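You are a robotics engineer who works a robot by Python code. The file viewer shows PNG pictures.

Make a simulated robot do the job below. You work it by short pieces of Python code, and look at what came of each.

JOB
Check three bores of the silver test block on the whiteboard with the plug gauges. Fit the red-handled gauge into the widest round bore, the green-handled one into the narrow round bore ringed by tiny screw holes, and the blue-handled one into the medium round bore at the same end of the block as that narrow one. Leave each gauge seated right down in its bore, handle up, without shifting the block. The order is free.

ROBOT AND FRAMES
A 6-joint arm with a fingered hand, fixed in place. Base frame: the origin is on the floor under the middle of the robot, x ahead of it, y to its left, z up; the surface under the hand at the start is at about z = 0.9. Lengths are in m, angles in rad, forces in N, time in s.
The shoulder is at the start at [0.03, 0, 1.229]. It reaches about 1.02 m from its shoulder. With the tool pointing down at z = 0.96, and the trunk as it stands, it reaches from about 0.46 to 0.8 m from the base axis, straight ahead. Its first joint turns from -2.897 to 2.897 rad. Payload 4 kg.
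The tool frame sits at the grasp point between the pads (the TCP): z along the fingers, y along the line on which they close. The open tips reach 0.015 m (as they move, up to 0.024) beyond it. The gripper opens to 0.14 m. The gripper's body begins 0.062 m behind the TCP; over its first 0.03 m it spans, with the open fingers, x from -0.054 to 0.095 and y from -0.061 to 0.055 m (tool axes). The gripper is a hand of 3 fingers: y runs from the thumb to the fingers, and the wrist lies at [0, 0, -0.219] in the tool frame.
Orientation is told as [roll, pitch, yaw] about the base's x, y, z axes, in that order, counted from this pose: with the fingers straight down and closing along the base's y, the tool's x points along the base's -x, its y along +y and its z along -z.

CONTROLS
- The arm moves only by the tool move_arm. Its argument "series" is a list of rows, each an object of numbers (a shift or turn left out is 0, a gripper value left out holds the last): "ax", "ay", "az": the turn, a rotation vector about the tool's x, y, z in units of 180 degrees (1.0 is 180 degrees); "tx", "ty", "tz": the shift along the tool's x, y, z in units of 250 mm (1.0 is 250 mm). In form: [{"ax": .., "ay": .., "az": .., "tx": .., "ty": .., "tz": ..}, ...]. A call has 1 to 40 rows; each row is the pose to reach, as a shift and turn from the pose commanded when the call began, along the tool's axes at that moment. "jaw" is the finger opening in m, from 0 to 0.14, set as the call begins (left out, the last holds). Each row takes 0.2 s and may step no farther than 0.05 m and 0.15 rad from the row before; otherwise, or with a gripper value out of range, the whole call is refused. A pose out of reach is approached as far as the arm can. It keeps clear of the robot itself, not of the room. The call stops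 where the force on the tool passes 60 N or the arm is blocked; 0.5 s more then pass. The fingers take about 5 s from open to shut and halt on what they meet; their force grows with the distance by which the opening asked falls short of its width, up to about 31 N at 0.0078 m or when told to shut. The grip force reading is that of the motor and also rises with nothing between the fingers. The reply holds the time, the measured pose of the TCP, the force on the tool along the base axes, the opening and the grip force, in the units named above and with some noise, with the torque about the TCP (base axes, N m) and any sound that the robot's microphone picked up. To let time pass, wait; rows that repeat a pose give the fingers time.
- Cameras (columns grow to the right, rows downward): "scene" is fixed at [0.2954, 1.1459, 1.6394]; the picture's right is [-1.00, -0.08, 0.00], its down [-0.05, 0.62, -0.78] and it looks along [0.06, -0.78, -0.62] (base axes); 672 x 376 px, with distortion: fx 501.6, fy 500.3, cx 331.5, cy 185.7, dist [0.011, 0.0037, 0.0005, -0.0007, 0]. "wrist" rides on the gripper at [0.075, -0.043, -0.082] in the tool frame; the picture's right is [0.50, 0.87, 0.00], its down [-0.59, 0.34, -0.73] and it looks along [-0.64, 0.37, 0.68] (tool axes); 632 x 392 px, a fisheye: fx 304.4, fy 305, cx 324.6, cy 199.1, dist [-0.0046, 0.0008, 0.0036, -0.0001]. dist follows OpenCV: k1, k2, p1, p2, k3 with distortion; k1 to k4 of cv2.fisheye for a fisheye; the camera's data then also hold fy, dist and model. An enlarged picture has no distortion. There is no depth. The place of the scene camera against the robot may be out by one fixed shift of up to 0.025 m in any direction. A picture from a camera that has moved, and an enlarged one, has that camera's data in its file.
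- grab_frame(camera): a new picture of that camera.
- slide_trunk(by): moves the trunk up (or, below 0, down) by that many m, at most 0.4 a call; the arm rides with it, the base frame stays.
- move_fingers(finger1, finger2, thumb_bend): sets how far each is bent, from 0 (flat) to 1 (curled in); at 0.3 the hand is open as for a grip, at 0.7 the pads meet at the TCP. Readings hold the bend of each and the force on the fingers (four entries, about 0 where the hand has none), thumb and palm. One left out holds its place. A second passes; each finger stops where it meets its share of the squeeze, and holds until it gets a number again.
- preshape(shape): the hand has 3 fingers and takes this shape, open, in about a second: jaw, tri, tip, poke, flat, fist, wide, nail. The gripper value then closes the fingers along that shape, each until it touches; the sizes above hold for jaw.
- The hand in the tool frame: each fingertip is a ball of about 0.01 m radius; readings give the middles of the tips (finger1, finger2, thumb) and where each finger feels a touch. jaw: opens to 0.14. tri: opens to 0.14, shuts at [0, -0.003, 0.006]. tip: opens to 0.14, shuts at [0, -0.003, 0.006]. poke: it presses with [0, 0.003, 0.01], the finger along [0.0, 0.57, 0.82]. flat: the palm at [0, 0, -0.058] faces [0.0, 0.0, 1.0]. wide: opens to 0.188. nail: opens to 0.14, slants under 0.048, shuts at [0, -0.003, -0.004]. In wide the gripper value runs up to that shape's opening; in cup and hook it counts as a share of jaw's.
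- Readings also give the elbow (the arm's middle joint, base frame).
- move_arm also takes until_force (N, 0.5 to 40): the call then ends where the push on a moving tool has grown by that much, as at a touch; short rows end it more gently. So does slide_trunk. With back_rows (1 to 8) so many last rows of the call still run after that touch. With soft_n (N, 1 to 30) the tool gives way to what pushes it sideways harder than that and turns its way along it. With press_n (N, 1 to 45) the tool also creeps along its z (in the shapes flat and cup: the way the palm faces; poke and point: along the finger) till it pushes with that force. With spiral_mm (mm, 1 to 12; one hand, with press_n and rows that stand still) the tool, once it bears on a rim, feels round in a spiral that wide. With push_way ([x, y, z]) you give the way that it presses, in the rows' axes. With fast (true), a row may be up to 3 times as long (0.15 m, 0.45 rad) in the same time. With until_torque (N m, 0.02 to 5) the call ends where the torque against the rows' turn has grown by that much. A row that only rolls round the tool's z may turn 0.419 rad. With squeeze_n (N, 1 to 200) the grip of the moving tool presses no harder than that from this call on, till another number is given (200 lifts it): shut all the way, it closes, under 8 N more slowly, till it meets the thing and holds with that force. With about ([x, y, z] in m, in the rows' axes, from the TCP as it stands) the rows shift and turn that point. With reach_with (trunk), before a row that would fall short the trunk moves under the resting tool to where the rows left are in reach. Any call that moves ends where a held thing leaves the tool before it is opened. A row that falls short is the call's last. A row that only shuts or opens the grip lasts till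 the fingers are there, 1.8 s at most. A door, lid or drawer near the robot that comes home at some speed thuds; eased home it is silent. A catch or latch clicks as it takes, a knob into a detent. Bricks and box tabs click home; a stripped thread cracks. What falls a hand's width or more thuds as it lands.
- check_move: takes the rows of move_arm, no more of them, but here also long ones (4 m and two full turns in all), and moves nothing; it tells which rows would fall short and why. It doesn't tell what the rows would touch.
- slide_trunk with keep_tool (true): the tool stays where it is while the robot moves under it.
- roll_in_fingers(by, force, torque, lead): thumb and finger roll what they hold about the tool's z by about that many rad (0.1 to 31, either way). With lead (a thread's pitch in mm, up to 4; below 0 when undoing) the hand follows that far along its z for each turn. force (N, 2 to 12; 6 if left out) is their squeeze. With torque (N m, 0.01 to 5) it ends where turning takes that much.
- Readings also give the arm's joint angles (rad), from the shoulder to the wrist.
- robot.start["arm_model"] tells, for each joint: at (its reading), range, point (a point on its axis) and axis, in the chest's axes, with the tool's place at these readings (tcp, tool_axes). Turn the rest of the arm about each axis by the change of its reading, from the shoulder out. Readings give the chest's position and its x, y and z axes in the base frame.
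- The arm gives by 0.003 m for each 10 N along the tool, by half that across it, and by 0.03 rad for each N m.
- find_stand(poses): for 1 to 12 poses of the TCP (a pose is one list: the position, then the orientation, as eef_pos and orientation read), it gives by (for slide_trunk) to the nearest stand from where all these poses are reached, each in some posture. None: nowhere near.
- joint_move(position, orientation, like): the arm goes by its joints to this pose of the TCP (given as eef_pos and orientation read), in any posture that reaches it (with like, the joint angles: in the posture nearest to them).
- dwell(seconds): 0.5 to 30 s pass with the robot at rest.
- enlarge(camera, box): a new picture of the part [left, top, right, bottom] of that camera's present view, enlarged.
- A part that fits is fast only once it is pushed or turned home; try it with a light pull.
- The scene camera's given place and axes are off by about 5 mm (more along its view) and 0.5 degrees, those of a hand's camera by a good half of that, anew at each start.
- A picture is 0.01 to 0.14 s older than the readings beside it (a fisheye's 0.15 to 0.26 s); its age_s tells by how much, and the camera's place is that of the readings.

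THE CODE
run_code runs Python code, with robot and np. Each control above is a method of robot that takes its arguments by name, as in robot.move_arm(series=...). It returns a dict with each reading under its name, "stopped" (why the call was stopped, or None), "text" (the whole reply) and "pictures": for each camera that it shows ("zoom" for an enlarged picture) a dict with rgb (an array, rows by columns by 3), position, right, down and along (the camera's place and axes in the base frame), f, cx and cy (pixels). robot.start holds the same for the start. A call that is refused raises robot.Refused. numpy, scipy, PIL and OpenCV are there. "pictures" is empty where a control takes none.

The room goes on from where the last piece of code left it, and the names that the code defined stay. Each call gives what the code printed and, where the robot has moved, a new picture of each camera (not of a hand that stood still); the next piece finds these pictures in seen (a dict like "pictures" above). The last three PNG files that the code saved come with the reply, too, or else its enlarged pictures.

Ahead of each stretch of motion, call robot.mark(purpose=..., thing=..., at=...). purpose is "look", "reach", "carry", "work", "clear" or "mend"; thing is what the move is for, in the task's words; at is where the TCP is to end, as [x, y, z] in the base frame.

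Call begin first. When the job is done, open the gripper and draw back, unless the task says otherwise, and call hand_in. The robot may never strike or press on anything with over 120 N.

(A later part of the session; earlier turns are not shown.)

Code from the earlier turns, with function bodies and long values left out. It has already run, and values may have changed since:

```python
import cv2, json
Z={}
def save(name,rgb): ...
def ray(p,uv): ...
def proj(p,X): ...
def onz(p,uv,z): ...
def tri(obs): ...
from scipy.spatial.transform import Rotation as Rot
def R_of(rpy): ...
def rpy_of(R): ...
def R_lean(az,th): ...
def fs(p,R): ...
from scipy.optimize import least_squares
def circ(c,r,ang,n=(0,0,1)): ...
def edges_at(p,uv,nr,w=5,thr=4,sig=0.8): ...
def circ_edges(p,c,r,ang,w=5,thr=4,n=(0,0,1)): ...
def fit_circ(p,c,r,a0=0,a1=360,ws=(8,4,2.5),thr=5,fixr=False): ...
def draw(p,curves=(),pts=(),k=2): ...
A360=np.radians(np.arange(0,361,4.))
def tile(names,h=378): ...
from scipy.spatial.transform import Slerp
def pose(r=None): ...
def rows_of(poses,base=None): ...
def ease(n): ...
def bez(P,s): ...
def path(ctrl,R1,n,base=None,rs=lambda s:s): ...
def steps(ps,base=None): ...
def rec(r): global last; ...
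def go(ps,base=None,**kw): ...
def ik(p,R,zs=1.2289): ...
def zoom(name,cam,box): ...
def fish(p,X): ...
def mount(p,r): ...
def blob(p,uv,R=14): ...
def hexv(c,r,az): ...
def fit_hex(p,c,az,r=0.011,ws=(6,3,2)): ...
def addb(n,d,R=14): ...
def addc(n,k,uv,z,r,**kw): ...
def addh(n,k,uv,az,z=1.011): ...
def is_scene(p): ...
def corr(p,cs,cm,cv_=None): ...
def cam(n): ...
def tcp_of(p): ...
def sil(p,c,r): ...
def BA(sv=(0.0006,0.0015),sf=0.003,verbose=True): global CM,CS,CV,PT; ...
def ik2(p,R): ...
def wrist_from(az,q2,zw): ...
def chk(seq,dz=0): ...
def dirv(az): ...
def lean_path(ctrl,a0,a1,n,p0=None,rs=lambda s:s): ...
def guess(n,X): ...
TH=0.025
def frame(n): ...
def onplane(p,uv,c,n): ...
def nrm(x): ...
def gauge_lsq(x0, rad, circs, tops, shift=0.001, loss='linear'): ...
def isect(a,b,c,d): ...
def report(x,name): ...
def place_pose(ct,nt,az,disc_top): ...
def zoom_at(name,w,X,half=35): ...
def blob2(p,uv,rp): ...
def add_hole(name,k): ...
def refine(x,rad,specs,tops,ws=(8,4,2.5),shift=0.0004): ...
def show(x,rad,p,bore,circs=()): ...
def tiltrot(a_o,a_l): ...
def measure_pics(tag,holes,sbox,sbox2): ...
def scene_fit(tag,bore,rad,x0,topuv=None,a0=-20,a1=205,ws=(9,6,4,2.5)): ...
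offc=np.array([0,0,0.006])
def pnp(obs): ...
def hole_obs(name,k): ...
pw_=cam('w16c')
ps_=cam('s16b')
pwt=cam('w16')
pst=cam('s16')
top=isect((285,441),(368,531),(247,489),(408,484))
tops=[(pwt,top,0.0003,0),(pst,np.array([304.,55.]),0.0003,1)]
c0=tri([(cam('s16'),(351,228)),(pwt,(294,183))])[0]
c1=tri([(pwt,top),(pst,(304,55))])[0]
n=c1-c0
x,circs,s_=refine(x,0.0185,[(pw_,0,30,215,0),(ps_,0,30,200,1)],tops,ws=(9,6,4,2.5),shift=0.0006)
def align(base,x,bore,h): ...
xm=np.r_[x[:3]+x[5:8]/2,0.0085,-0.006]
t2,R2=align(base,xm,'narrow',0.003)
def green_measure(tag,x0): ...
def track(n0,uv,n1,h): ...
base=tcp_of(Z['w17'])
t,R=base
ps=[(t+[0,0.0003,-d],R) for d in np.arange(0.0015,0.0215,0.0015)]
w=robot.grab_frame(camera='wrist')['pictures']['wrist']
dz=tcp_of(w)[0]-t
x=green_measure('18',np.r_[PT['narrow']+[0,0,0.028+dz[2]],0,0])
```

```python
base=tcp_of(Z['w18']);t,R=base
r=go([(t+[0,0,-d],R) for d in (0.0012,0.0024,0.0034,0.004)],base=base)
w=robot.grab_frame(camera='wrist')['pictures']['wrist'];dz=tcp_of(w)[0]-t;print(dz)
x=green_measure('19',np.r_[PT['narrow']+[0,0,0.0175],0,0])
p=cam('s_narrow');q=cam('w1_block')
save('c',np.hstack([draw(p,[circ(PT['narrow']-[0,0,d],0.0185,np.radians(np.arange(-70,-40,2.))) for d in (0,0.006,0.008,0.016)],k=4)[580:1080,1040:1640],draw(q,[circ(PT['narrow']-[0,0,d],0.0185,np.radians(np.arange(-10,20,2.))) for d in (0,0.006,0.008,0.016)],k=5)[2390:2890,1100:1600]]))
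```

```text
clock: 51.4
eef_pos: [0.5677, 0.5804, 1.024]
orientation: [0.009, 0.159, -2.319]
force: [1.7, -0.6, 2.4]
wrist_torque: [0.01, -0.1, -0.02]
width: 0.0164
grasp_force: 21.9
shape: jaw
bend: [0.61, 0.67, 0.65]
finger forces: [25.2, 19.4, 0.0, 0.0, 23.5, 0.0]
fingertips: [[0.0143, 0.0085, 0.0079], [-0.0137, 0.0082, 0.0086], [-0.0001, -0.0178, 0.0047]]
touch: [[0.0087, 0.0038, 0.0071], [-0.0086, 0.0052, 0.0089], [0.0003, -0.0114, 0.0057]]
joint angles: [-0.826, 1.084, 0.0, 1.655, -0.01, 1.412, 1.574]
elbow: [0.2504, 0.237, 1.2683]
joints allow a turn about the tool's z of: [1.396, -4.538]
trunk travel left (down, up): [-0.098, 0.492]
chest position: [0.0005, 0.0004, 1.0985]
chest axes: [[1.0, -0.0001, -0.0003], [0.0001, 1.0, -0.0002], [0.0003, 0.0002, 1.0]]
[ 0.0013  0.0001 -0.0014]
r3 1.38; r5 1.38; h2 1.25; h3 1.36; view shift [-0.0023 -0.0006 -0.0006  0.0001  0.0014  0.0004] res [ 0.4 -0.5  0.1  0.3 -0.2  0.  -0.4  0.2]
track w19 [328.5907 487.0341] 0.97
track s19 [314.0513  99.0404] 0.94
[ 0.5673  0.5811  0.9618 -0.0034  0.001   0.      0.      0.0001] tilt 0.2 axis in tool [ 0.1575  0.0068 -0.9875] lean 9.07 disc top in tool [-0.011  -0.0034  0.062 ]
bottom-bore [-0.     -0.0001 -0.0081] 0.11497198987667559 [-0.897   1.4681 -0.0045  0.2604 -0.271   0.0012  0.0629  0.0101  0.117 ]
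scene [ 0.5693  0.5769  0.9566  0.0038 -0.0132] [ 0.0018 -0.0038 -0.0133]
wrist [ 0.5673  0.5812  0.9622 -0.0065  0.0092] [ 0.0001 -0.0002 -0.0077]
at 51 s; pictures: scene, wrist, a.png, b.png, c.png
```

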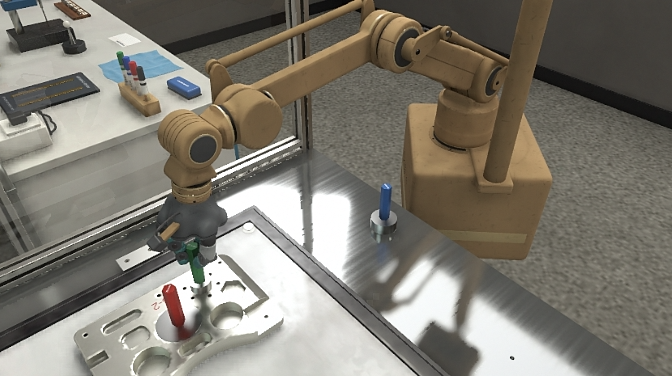

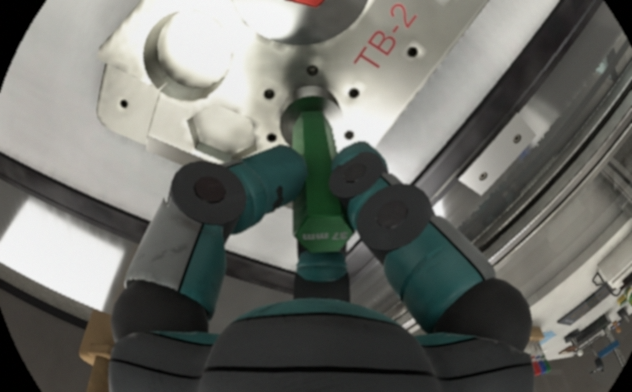

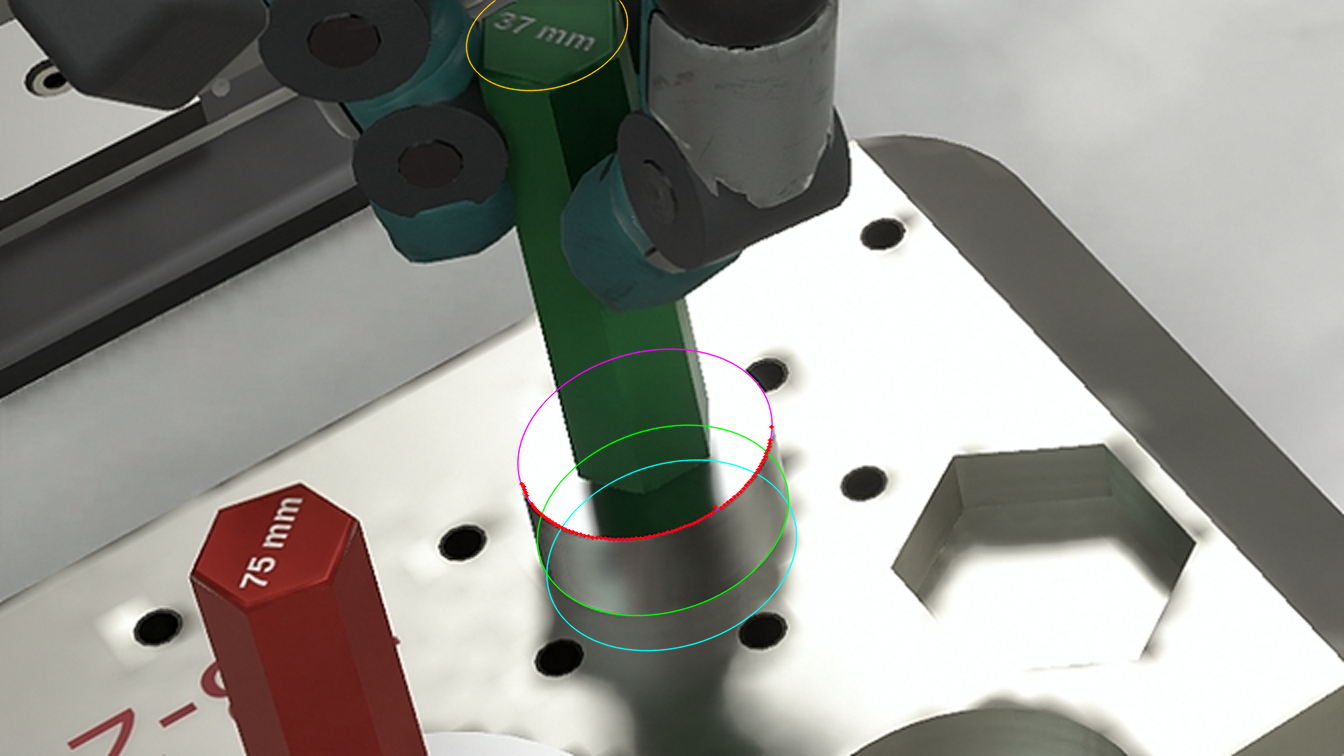

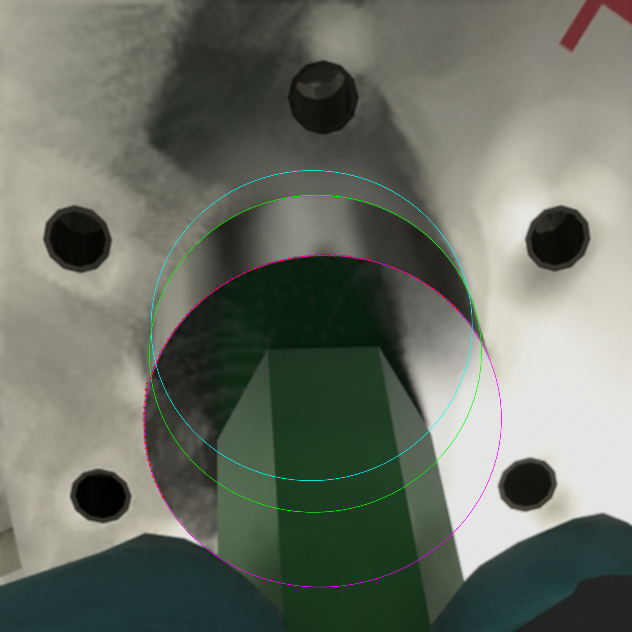

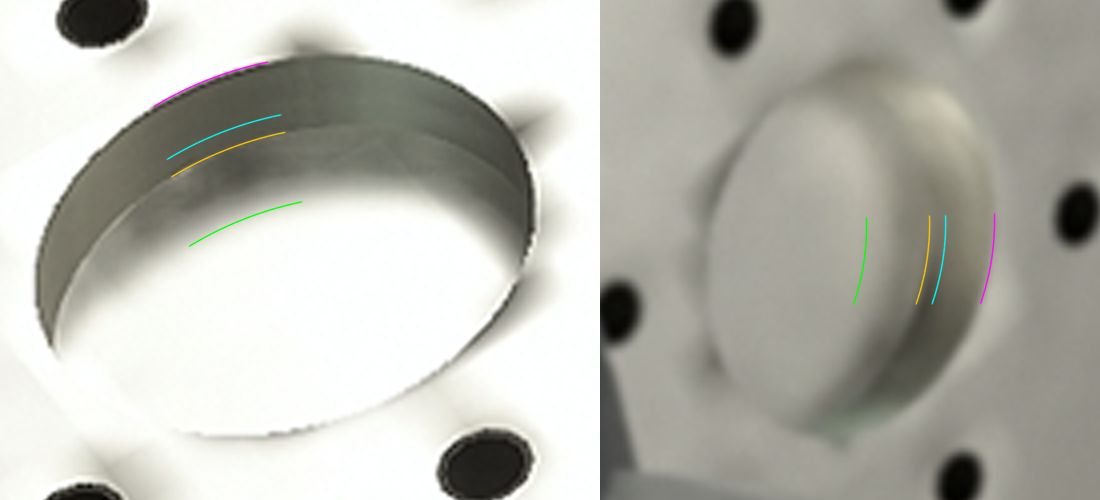

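```python
Rb=R_lean(61,15);pg=np.r_[PT['blue_d'][:2],0.986]-Rb@offc;pp=pg+[0,0,0.052]
base=(np.array([0.5686,0.5799,1.0225]),tcp_of(Z['w19'])[1]);t,R=base
rise=[(t+[0,0,d],R) for d in (0.005,0.015,0.029)]
sl=Slerp([0,1],Rot.from_matrix([R,Rb]))
u=np.arange(1,18)/17;ss=0.9*u+0.95*u**2-0.85*u**3-0.18*np.sin(2*np.pi*u)/(2*np.pi)
ps=rise+[(bez([rise[-1][0],rise[-1][0]+[0,0,0.075],pp+[0.015,0.015,0.075],pp],s_),sl(min(1,s_)).as_matrix()) for s_ in ss]
print(steps(ps,base),robot.check_move(series=rows_of(ps+[(pg,Rb)],base))['text']);print(np.array([q for q,_ in ps])-t)
robot.mark(purpose='clear',thing='green-handled gauge',at=[float(v) for v in ps[4][0]])
r=rec(robot.move_arm(series=[{}],jaw=0.046))
```

```text
(np.float64(0.0487728031499071), 0.021941064970472025) every row is in reach
fingertips at the last pose, as now bent (base frame): [[0.252, 0.359, 0.988], [0.239, 0.335, 0.981], [0.222, 0.359, 0.988]]
[[ 0.      0.      0.005 ]
 [ 0.      0.      0.015 ]
 [ 0.      0.      0.029 ]
 [-0.0019 -0.0013  0.0388]
 [-0.0086 -0.0059  0.0487]
 [-0.0213 -0.0145  0.0584]
 [-0.0409 -0.028   0.0672]
 [-0.0678 -0.0464  0.0744]
 [-0.1012 -0.0693  0.0793]
 [-0.1393 -0.0956  0.0815]
 [-0.1795 -0.1233  0.0806]
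 [-0.2184 -0.1503  0.0767]
 [-0.2532 -0.1745  0.0702]
 [-0.2816 -0.1945  0.0618]
 [-0.3027 -0.2094  0.0525]
 [-0.3167 -0.2196  0.0432]
 [-0.3249 -0.2257  0.0348]
 [-0.3291 -0.229   0.028 ]
 [-0.3308 -0.2304  0.0235]
 [-0.3313 -0.2309  0.0213]]
clock: 53.8
eef_pos: [0.5678, 0.5808, 1.0244]
orientation: [0.009, 0.157, -2.319]
force: [0.4, -0.1, -0.5]
mean force: [0.27, -0.3, -0.34]
wrist_torque: [-0.01, 0.03, -0.02]
width: 0.0461
grasp_force: 0.1
shape: jaw
bend: [0.56, 0.57, 0.57]
finger forces: [0.1, 0.1, 0.1, 0.0, 0.0, 0.0]
fingertips: [[0.0301, 0.0168, 0.0061], [-0.0281, 0.0173, 0.0047], [0.0001, -0.0331, 0.0062]]
joint angles: [-0.826, 1.086, 0.0, 1.651, -0.009, 1.412, 1.574]
elbow: [0.2469, 0.2371, 1.2663]
joints allow a turn about the tool's z of: [1.396, -4.538]
trunk travel left (down, up): [-0.098, 0.492]
chest position: [0.0004, 0.0006, 1.0985]
chest axes: [[1.0, 0.0, -0.0003], [0.0, 1.0, -0.0003], [0.0003, 0.0003, 1.0]]
at 54 s; pictures: scene, wrist
```

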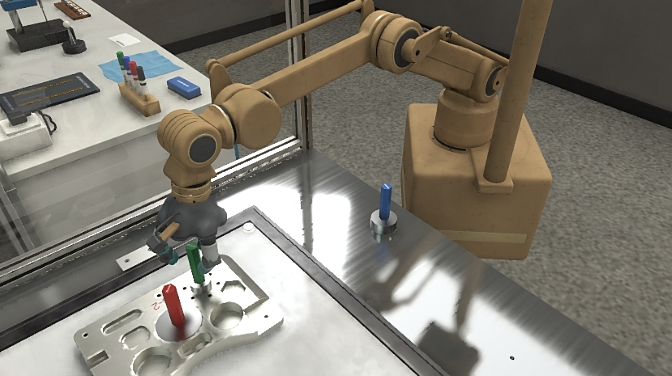

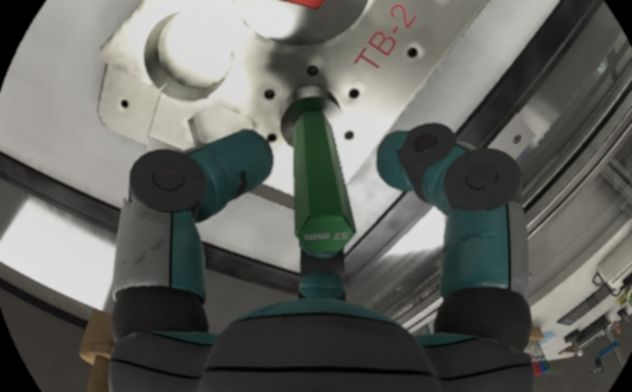

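```python
robot.mark(purpose='reach',thing='blue-handled gauge',at=[float(v) for v in pg])
r=go(ps,base=base)
w=robot.grab_frame(camera='wrist')['pictures']['wrist'];print(tcp_of(w)[0],pp)
zoom('w20','wrist',[220,70,400,250]);zoom('s20','scene',[318,165,454,242])
save('a',tile(['s20','w20']))
p=corr(Z['w20'],CS,CM);print(proj(p,PT['blue_t']))
try: print(fit_hex(p,PT['blue_t'],1,ws=(10,5,3)),PT['blue_t']);print(fit_circ(cam('s20'),PT['blue_d'],0.028)[:3])
except Exception as e: print(e)
```

```text
clock: 58.3
eef_pos: [0.2372, 0.3496, 1.0447]
orientation: [0.0, 0.261, -2.077]
force: [0.5, 0.3, 0.0]
wrist_torque: [0.02, 0.0, 0.04]
width: 0.0462
grasp_force: 0.0
shape: jaw
bend: [0.57, 0.57, 0.57]
finger forces: [0.0, 0.1, 0.1, 0.0, 0.0, 0.1]
fingertips: [[0.0285, 0.0169, 0.0064], [-0.0281, 0.0173, 0.0047], [0.0001, -0.0331, 0.0062]]
joint angles: [-1.03, -0.045, 0.0, 2.229, 0.009, 1.311, 1.536]
elbow: [0.0197, -0.0121, 1.4613]
joints allow a turn about the tool's z of: [1.396, -4.538]
trunk travel left (down, up): [-0.098, 0.492]
chest position: [0.0002, 0.0004, 1.0985]
chest axes: [[1.0, 0.0, -0.0001], [0.0, 1.0, -0.0002], [0.0001, 0.0002, 1.0]]
[0.2373 0.3492 1.046 ] [0.2373 0.349  1.0438]
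[341.442  327.0464]
(array([0.2389, 0.3514, 1.012 ]), np.float64(0.010783506756866528), np.float64(0.22522437439165904)) [0.238  0.3503 1.012 ]
(array([0.2381, 0.3502, 0.9269]), np.float64(0.028048964828324623), np.float64(0.03949658813567555))
at 58 s; pictures: scene, wrist, a.png
```

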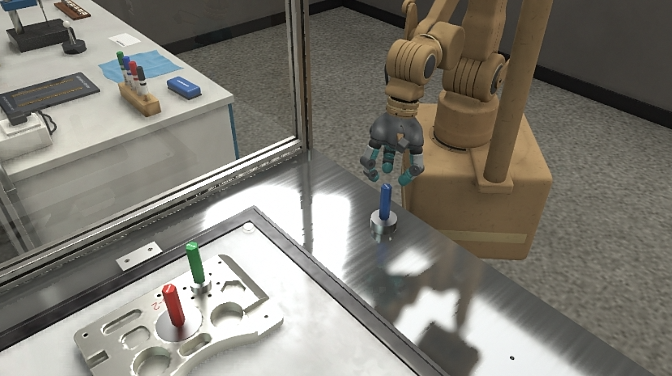

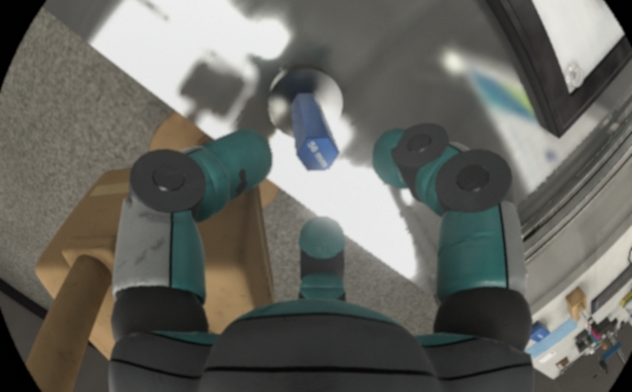

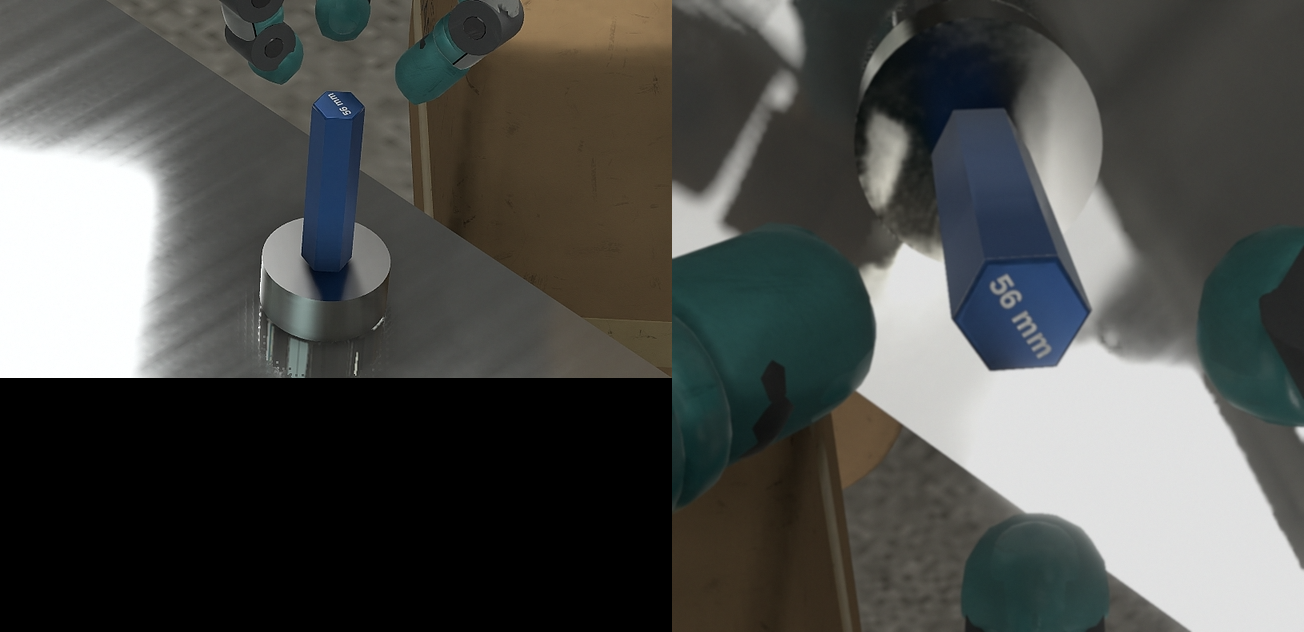

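```python
base=(np.array([0.2373,0.3493,1.0448]),Rb)
pg=np.array([0.2384,0.3506,0.986])-Rb@offc
r=go(path([pg],Rb,6,base=base),base=base,jaw=0.036)
r=rec(robot.move_arm(series=[{}],jaw=0.0,squeeze_n=22))
zoom('w21','wrist',[220,70,420,320]);zoom('s21','scene',[318,165,454,242])
save('a',tile(['s21','w21']))
base=(pg,Rb)
Rm=Rot.from_rotvec(dirv(61)*np.radians(-0.45)).as_matrix()@R_lean(61,10);pm=PT['med']+[0,0,0.014+0.084]-Rm@(offc+[0,-0.002,0])
ps=path([base[0]+[0,0,0.09],pm+[-0.03,-0.08,0.03],pm],Rm,23,base=base,rs=lambda s:(s-0.1)/0.85)
print(Rm[2],steps(ps,base),ik2(pm,Rm),robot.check_move(series=rows_of(ps+[(pm-[0,0,0.04],Rm)],base))['text'])
print(np.array([ik2(*q)[:2] for q in ps[::2]]).T)
```

```text
clock: 59.9
eef_pos: [0.2381, 0.3476, 0.9915]
orientation: [0.0, 0.261, -2.077]
force: [-0.3, -0.7, 0.1]
wrist_torque: [0.03, 0.04, 0.03]
width: 0.0351
grasp_force: 0.1
shape: jaw
bend: [0.6, 0.6, 0.6]
finger forces: [0.0, 0.1, 0.1, 0.0, 0.0, 0.0]
fingertips: [[0.0238, 0.0139, 0.0058], [-0.0241, 0.0143, 0.0057], [0.0007, -0.0284, 0.0063]]
joint angles: [-1.03, 0.093, 0.0, 2.447, 0.009, 1.311, 1.536]
elbow: [0.0498, 0.0302, 1.4643]
joints allow a turn about the tool's z of: [1.396, -4.538]
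trunk travel left (down, up): [-0.098, 0.492]
chest position: [0.0003, 0.0005, 1.0985]
chest axes: [[1.0, 0.0, -0.0002], [0.0, 1.0, -0.0003], [0.0002, 0.0003, 1.0]]
clock: 61.7
eef_pos: [0.2376, 0.3471, 0.9918]
orientation: [-0.002, 0.251, -2.076]
force: [0.0, -1.7, -0.1]
mean force: [-0.52, -0.11, 0.15]
wrist_torque: [-0.19, 0.21, -0.02]
width: 0.0139
grasp_force: 17.5
shape: jaw
bend: [0.6, 0.61, 0.67]
finger forces: [24.9, 16.6, 0.0, 0.0, 17.9, 0.0]
fingertips: [[0.0152, 0.0089, 0.0087], [-0.0145, 0.0085, 0.0092], [0.0004, -0.0169, 0.0062]]
touch: [[0.011, 0.0057, -0.0044], [-0.0088, 0.005, 0.0098], [0.0, -0.0093, 0.0058]]
joint angles: [-1.028, 0.094, 0.0, 2.443, 0.012, 1.319, 1.534]
elbow: [0.0469, 0.0308, 1.4619]
joints allow a turn about the tool's z of: [1.396, -4.538]
trunk travel left (down, up): [-0.098, 0.492]
chest position: [0.0001, 0.0003, 1.0985]
chest axes: [[1.0, 0.0, 0.0], [0.0, 1.0, -0.0001], [0.0, 0.0001, 1.0]]
[ 0.1736  0.0079 -0.9848] (np.float64(0.03342566265783023), 0.0063963255160953796) [-0.9256  1.1682  0.3607  0.0171  1.8629  0.7775  0.7596  0.166 ] every row is in reach
fingertips at the last pose, as now bent (base frame): [[0.523, 0.649, 1.002], [0.509, 0.623, 0.997], [0.493, 0.648, 1.002]]
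[[-1.0328 -1.0297 -1.0193 -0.9995 -0.9739 -0.9492 -0.9308 -0.9204 -0.9172 -0.9189 -0.9226 -0.9256]
 [ 0.0269  0.012   0.0188  0.0706  0.1735  0.3194  0.4909  0.6696  0.8396  0.9876  1.1016  1.1682]]
at 62 s; pictures: scene, wrist, a.png
```

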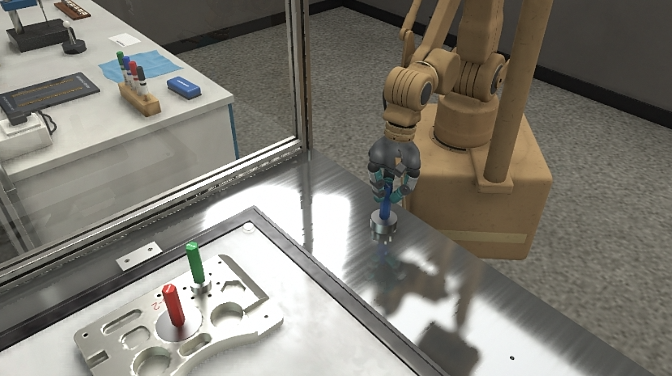

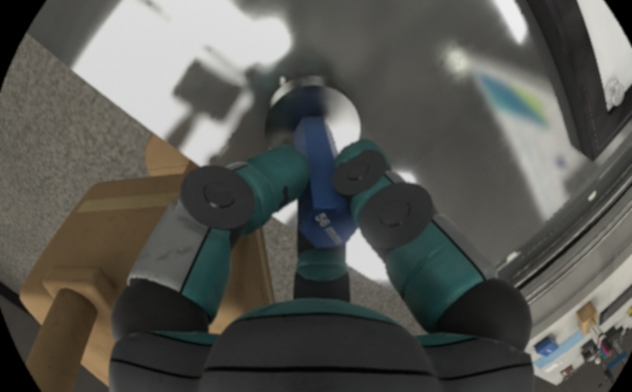

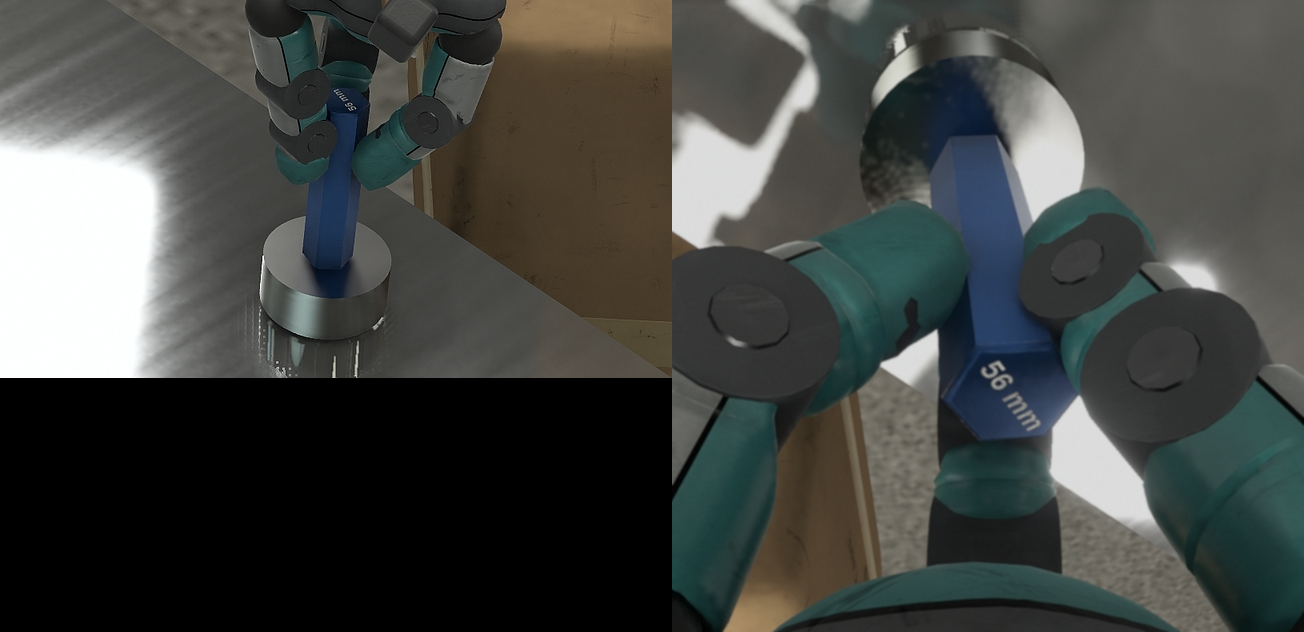

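```python
print(min(np.linalg.norm((q-PT['narrow'])[:2]) for q,_ in ps))
robot.mark(purpose='carry',thing='blue-handled gauge',at=[float(v) for v in pm-[0,0,0.037]])
r=go(ps,base=base)
def blue_pics(tag):
    global w
    w=robot.grab_frame(camera='wrist')['pictures']['wrist']
    zoom('w'+tag,'wrist',[235,65,405,285]);zoom('s'+tag,'scene',[146,250,296,335]);zoom('s'+tag+'b','scene',[172,273,284,336]);zoom('w'+tag+'c','wrist',[255,62,371,178])
    for k in ('h2','h3','h4','r4','r5'):
        try: zoom_at('w'+tag+k,w,PT[k])
        except Exception as e: print(k,'not in view')
blue_pics('22');print(tcp_of(w)[0],pm)
save('a',tile(['s22','w22']));save('b',cv2.resize(tile([n_ for n_ in ['w22h2','w22h3','w22h4','w22r4','w22r5'] if n_ in Z]),None,fx=.4,fy=.4))
```

```text
0.07916629588545655
clock: 66.8
eef_pos: [0.5076, 0.6388, 1.0482]
orientation: [0.008, 0.173, -2.075]
force: [-0.2, -0.1, -5.7]
wrist_torque: [0.03, -0.03, 0.02]
width: 0.014
grasp_force: 22.0
shape: jaw
bend: [0.61, 0.61, 0.67]
finger forces: [19.7, 20.9, 0.0, 0.0, 23.6, 0.1]
fingertips: [[0.0155, 0.0089, 0.0088], [-0.0137, 0.0077, 0.0086], [0.0001, -0.016, 0.0052]]
touch: [[0.0086, 0.005, 0.0079], [-0.0075, 0.0046, 0.0095], [0.0006, -0.0081, 0.0061]]
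joint angles: [-0.923, 1.091, 0.0, 1.578, 0.019, 1.398, 1.428]
elbow: [0.225, 0.2578, 1.2667]
joints allow a turn about the tool's z of: [1.571, -4.363]
trunk travel left (down, up): [-0.098, 0.492]
chest position: [0.0008, 0.001, 1.0985]
chest axes: [[1.0, 0.0, -0.0006], [0.0, 1.0, -0.0007], [0.0006, 0.0007, 1.0]]
[0.5083 0.6368 1.0482] [0.5077 0.6386 1.0489]
at 67 s; pictures: scene, wrist, a.png, b.png
```

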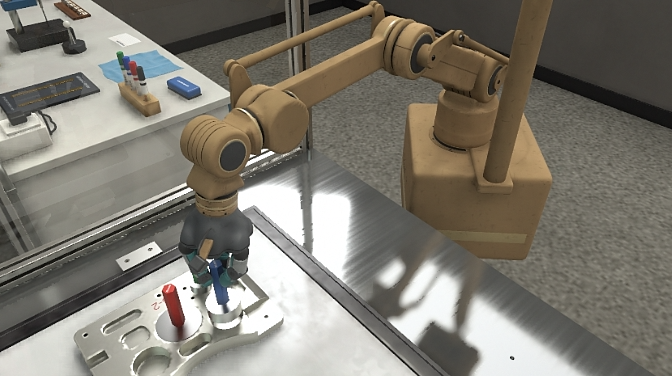

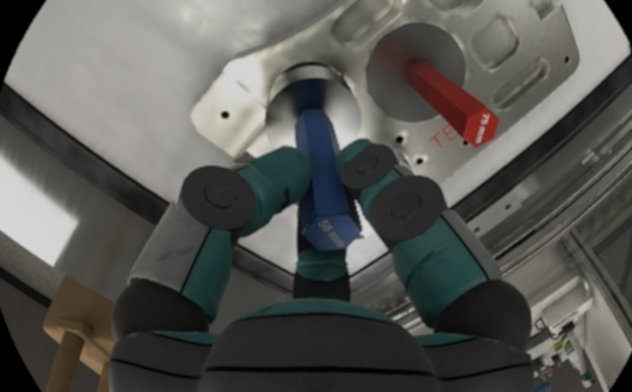

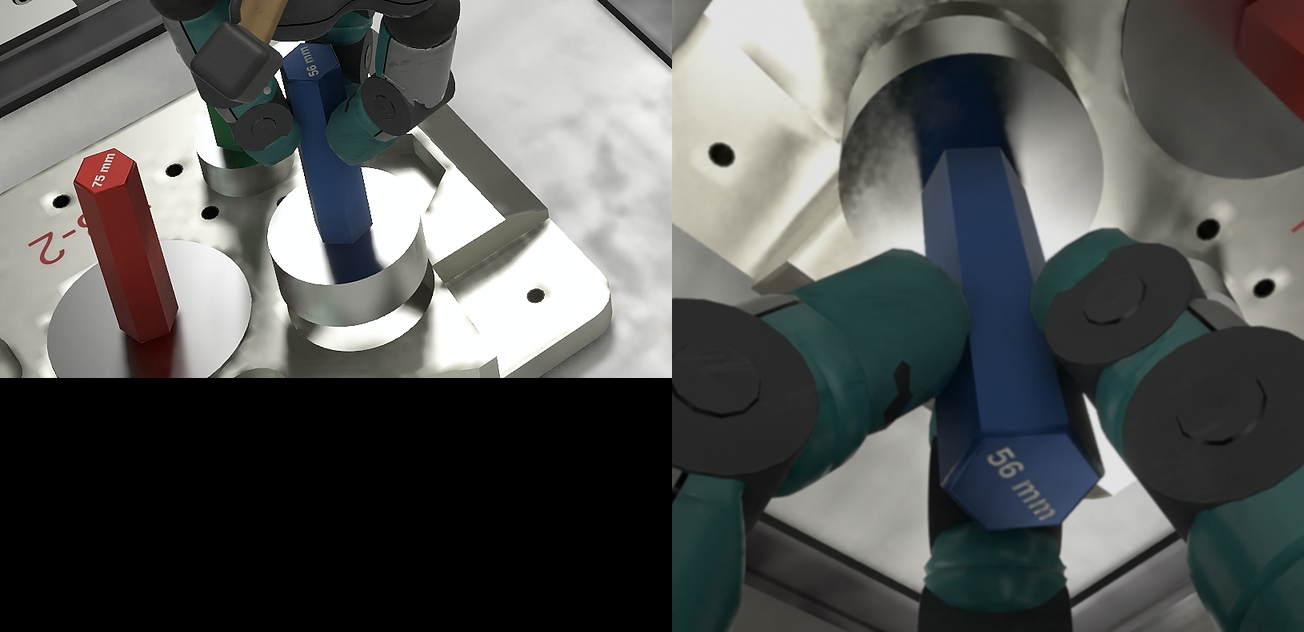

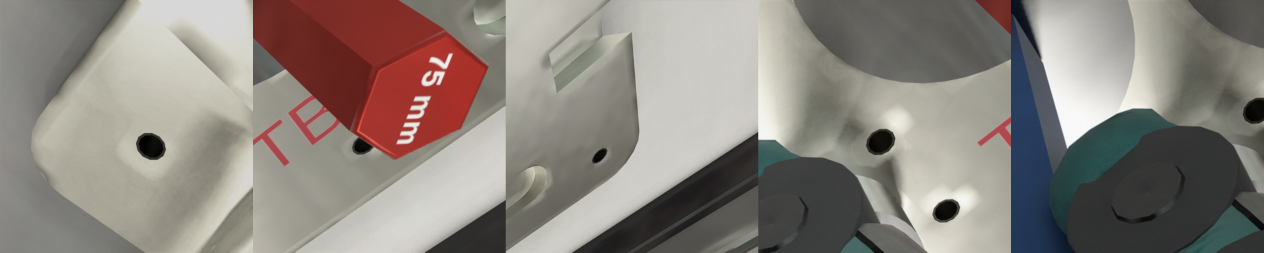

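```python
btop=isect((309,438),(388,523),(274,487),(427,476));bstop=(309.5,60.5)
def blue_measure(tag,x0,holes=(('h2','h2'),('h4','h4'),('r4','r4'),('r4','r3'))):
    pnp([hole_obs('w'+tag+a,k) for a,k in holes])
    pw_=cam('w'+tag+'c');ps_=cam('s'+tag+'b')
    tops=[(cam('w'+tag),track('w22',btop,'w'+tag,55),0.0003,0),(cam('s'+tag),track('s22',bstop,'s'+tag,16),0.0003,1)]
    x,circs,s_=refine(np.r_[x0[:5],0,0,0],0.028,[(pw_,0,-10,200,0),(ps_,0,-40,200,1)],tops,ws=(14,8,4,2.5),shift=0.0006)
    report(x,'w'+tag);print('bottom-bore',x[:3]-TH*nrm(x[3:5])-PT['med'],np.median(abs(s_.fun)),s_.fun[-9:])
    for nm,fl in (('scene',1),('wrist',0)):
        y=gauge_lsq(x,0.028,[c for c in circs if c[4]==fl],[q for q in tops if q[3]==fl],1e-5,'cauchy').x;print(nm,y[:5],y[:3]-TH*nrm(y[3:5])-PT['med'])
    save('a',np.vstack([show(x,0.028,cam('s'+tag),'med')[40:220],show(x,0.028,ps_,'med',circs)]));save('b',show(x,0.028,pw_,'med',circs)[::2,::2]);return x
c0=tri([(cam('s22'),(345,225)),(cam('w22'),(300,177))])[0];c1=tri([(cam('w22'),btop),(cam('s22'),bstop)])[0];n=c1-c0;print(c0,c1,np.linalg.norm(n))
x=blue_measure('22',np.r_[c0,n[:2]/n[2]])
```

```text
[0.508  0.6414 0.9832] [0.51   0.6351 1.0663] 0.08331054145693151
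h2 1.34; h4 1.07; r4 1.33; r3 1.31; view shift [-0.002   0.0006  0.      0.0005  0.0006 -0.0004] res [-0.1  0.1  0.1  0.2  0.2 -0.1 -0.1 -0.2]
track w22 [349.5    481.5811] 1.0
track s22 [309.5081  60.4906] 1.0
[ 0.5066  0.6406  0.9848  0.0147 -0.0245  0.0008  0.0009  0.0001] tilt 1.63 axis in tool [ 0.1573  0.031  -0.9871] lean 9.23 disc top in tool [-0.0084 -0.0038  0.0629]
bottom-bore [-0.0003  0.0008  0.0149] 0.13648432776042219 [-1.0813  1.1666  0.0444 -0.8393 -1.289  -0.0192  1.2501  1.4189  0.1081]
scene [ 0.5068  0.6425  0.9863  0.0181 -0.0241] [-0.0001  0.0026  0.0163]
wrist [ 0.5066  0.6406  0.9848  0.0137 -0.0213] [-0.0002  0.0007  0.0149]
at 67 s; pictures: a.png, b.png
```

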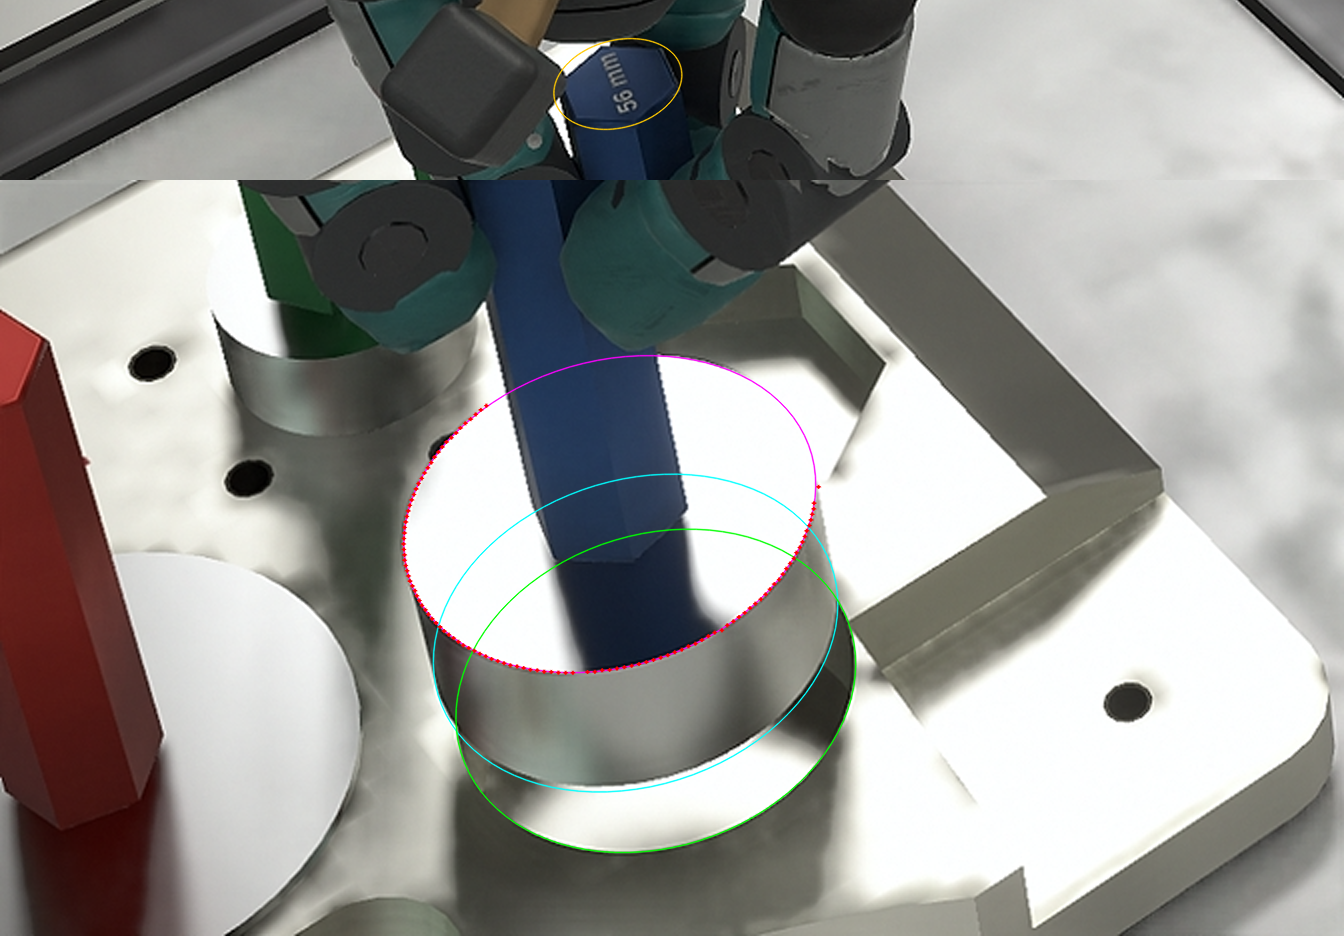

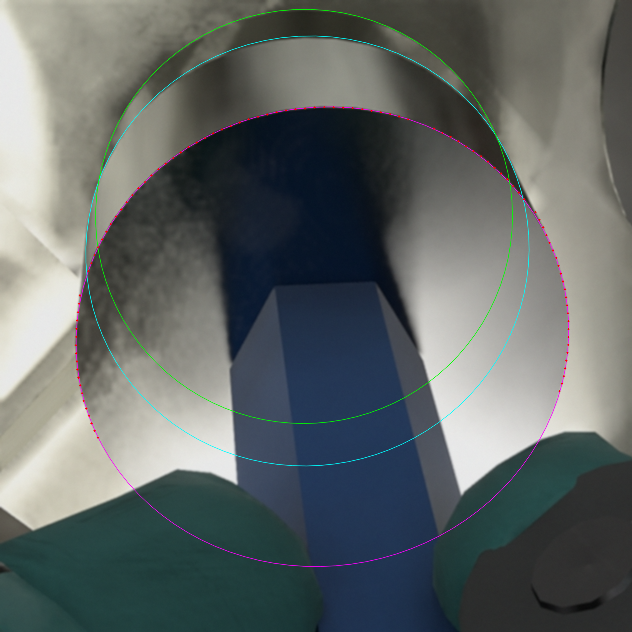

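```python
base=(np.array([0.5076,0.6384,1.0482]),tcp_of(Z['w22'])[1]);xm=np.r_[x[:3]+x[5:8]*0.9,0.016,-0.024]
t2,R2=align(base,xm,'med',0.003)
r=go(path([t2+[0,0,0.006],t2],R2,6,base=base),base=base)
blue_pics('23');print(tcp_of(w)[0],t2)
x=blue_measure('23',np.r_[PT['med']+[0,0,0.028],0,0])
```

```text
clock: 68.5
eef_pos: [0.5056, 0.6395, 1.0356]
orientation: [0.034, 0.159, -2.073]
force: [-0.4, 0.5, -5.6]
wrist_torque: [-0.01, -0.02, 0.01]
width: 0.014
grasp_force: 22.1
shape: jaw
bend: [0.61, 0.61, 0.67]
finger forces: [19.6, 20.8, 0.0, 0.1, 23.7, 0.0]
fingertips: [[0.0155, 0.0089, 0.0088], [-0.0137, 0.0077, 0.0086], [0.0001, -0.016, 0.0052]]
touch: [[0.0103, 0.0048, 0.0076], [-0.0087, 0.0056, 0.0089], [-0.0003, -0.009, 0.0065]]
joint angles: [-0.934, 1.1, 0.0, 1.604, -0.012, 1.407, 1.438]
elbow: [0.2226, 0.2615, 1.2616]
joints allow a turn about the tool's z of: [1.571, -4.363]
trunk travel left (down, up): [-0.098, 0.492]
chest position: [0.0006, 0.0009, 1.0985]
chest axes: [[1.0, 0.0, -0.0005], [0.0, 1.0, -0.0007], [0.0005, 0.0007, 1.0]]
[0.5066 0.6397 1.0356] [0.5058 0.639  1.0363]
h2 1.35; h4 1.02; r4 1.35; r3 1.31; view shift [-0.0014 -0.001   0.0002  0.0006 -0.0005 -0.0017] res [-0.  -0.   0.1  0.2  0.2  0.1 -0.3 -0.2]
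track w23 [349.7511 481.8561] 0.97
track s23 [320.5108  86.7548] 0.85
[ 0.5066  0.6406  0.9722 -0.0029 -0.0095 -0.     -0.0001  0.0001] tilt 0.57 axis in tool [ 0.1498  0.0351 -0.9881] lean 8.85 disc top in tool [-0.0094 -0.0025  0.0626]
bottom-bore [0.0002 0.0003 0.0022] 0.12571223927939842 [-1.0571  2.9772  0.0253 -0.7112 -0.2504 -0.0044 -0.0546 -0.1408  0.1726]
scene [ 0.5065  0.6405  0.9722 -0.0022 -0.0108] [0.0001 0.0003 0.0023]
wrist [ 0.5066  0.6405  0.9722 -0.0041  0.0007] [0.0002 0.     0.0022]
at 69 s; pictures: scene, wrist, a.png, b.png
```

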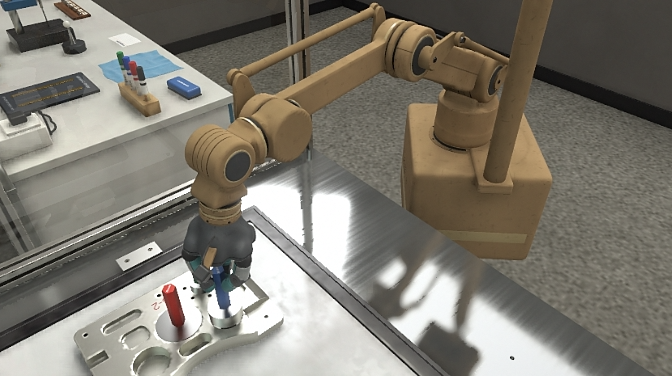

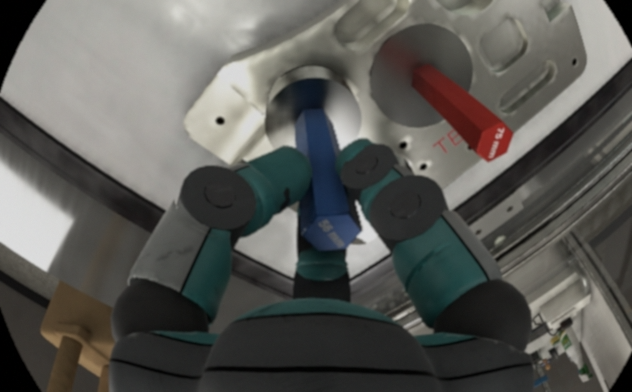

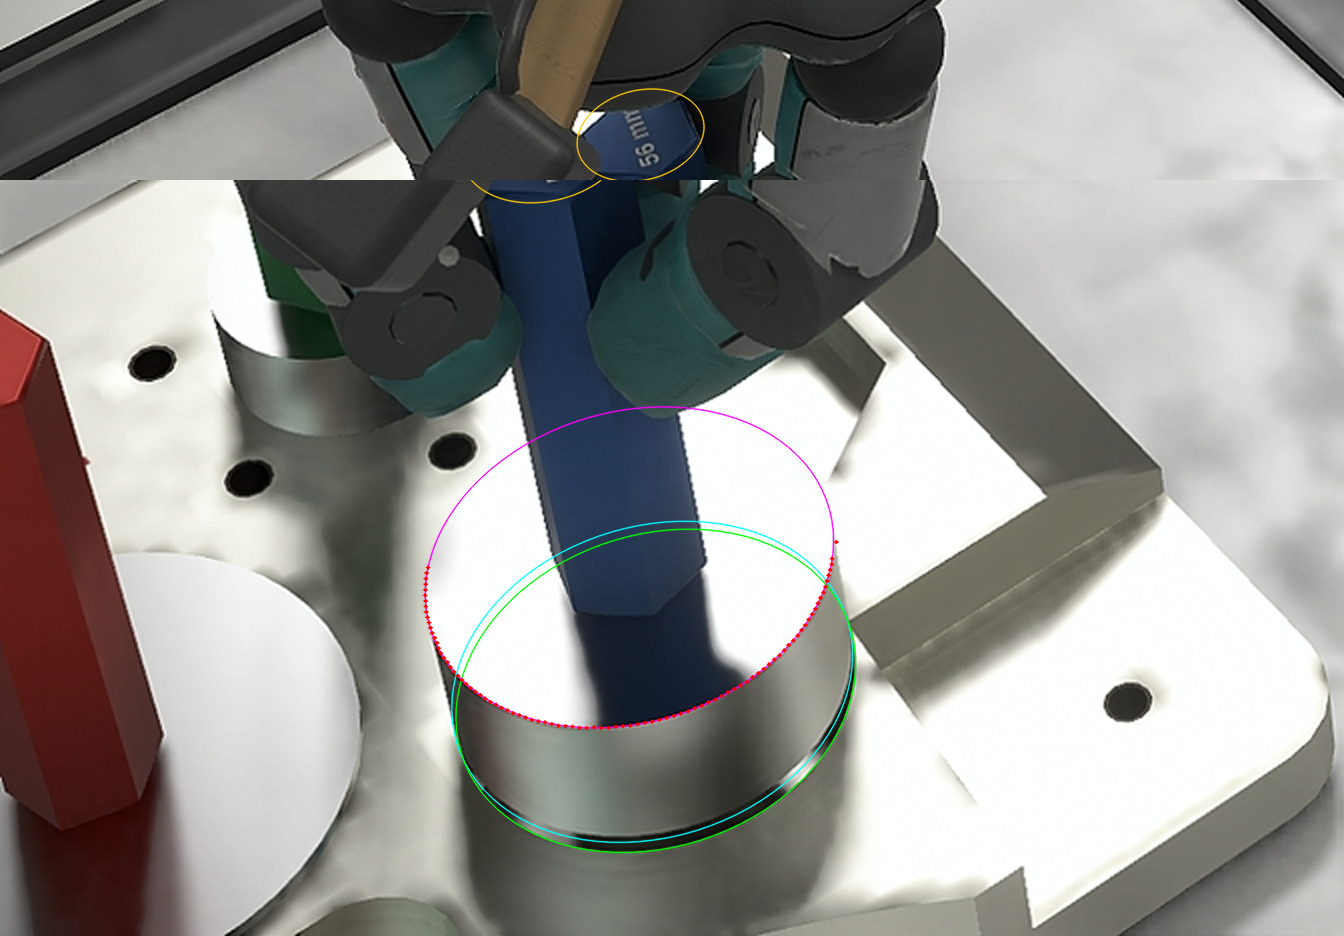

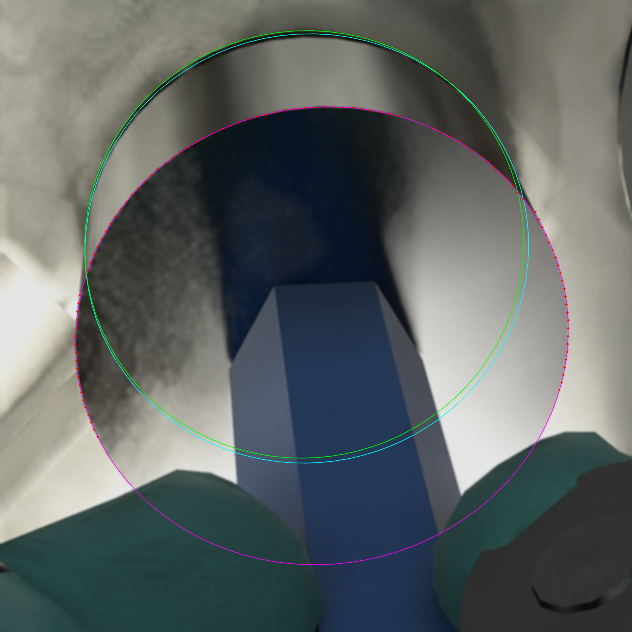

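```python
base=(t2,tcp_of(Z['w23'])[1]);t,R=base
ds=[0.0015,0.003,0.0045,0.006,0.008,0.010,0.0125,0.015,0.0175,0.020,0.0225,0.0245,0.026,0.0273,0.0284]
ps=[(t+np.array([0.0001,0.0002,0])*min(1,d/0.012)-[0,0,d],R) for d in ds]
robot.mark(purpose='work',thing='blue-handled gauge into the medium round bore',at=[float(v) for v in t-[0,0,0.0255]])
r=go(ps,base=base,until_force=15)
blue_pics('24');print(tcp_of(w)[0]-t)
save('a',tile(['s24','w24']))
```

```text
clock: 72.0
eef_pos: [0.5056, 0.639, 1.0108]
orientation: [0.034, 0.16, -2.07]
force: [1.6, 0.2, 1.8]
wrist_torque: [-0.05, -0.03, -0.04]
width: 0.014
grasp_force: 22.3
shape: jaw
bend: [0.61, 0.62, 0.67]
finger forces: [20.7, 21.6, 0.0, 0.1, 24.9, 0.1]
fingertips: [[0.0155, 0.0089, 0.0088], [-0.0137, 0.0077, 0.0086], [0.0001, -0.016, 0.0052]]
touch: [[0.0098, 0.0049, 0.0083], [-0.0088, 0.0057, 0.0088], [0.0002, -0.0094, 0.0054]]
joint angles: [-0.935, 1.112, 0.0, 1.67, -0.012, 1.405, 1.438]
elbow: [0.224, 0.2624, 1.259]
joints allow a turn about the tool's z of: [1.571, -4.363]
trunk travel left (down, up): [-0.098, 0.492]
chest position: [0.0004, 0.0005, 1.0985]
chest axes: [[1.0, 0.0, -0.0002], [0.0, 1.0, -0.0003], [0.0002, 0.0003, 1.0]]
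[-0.0009 -0.0002 -0.0258]
at 72 s; pictures: scene, wrist, a.png
```

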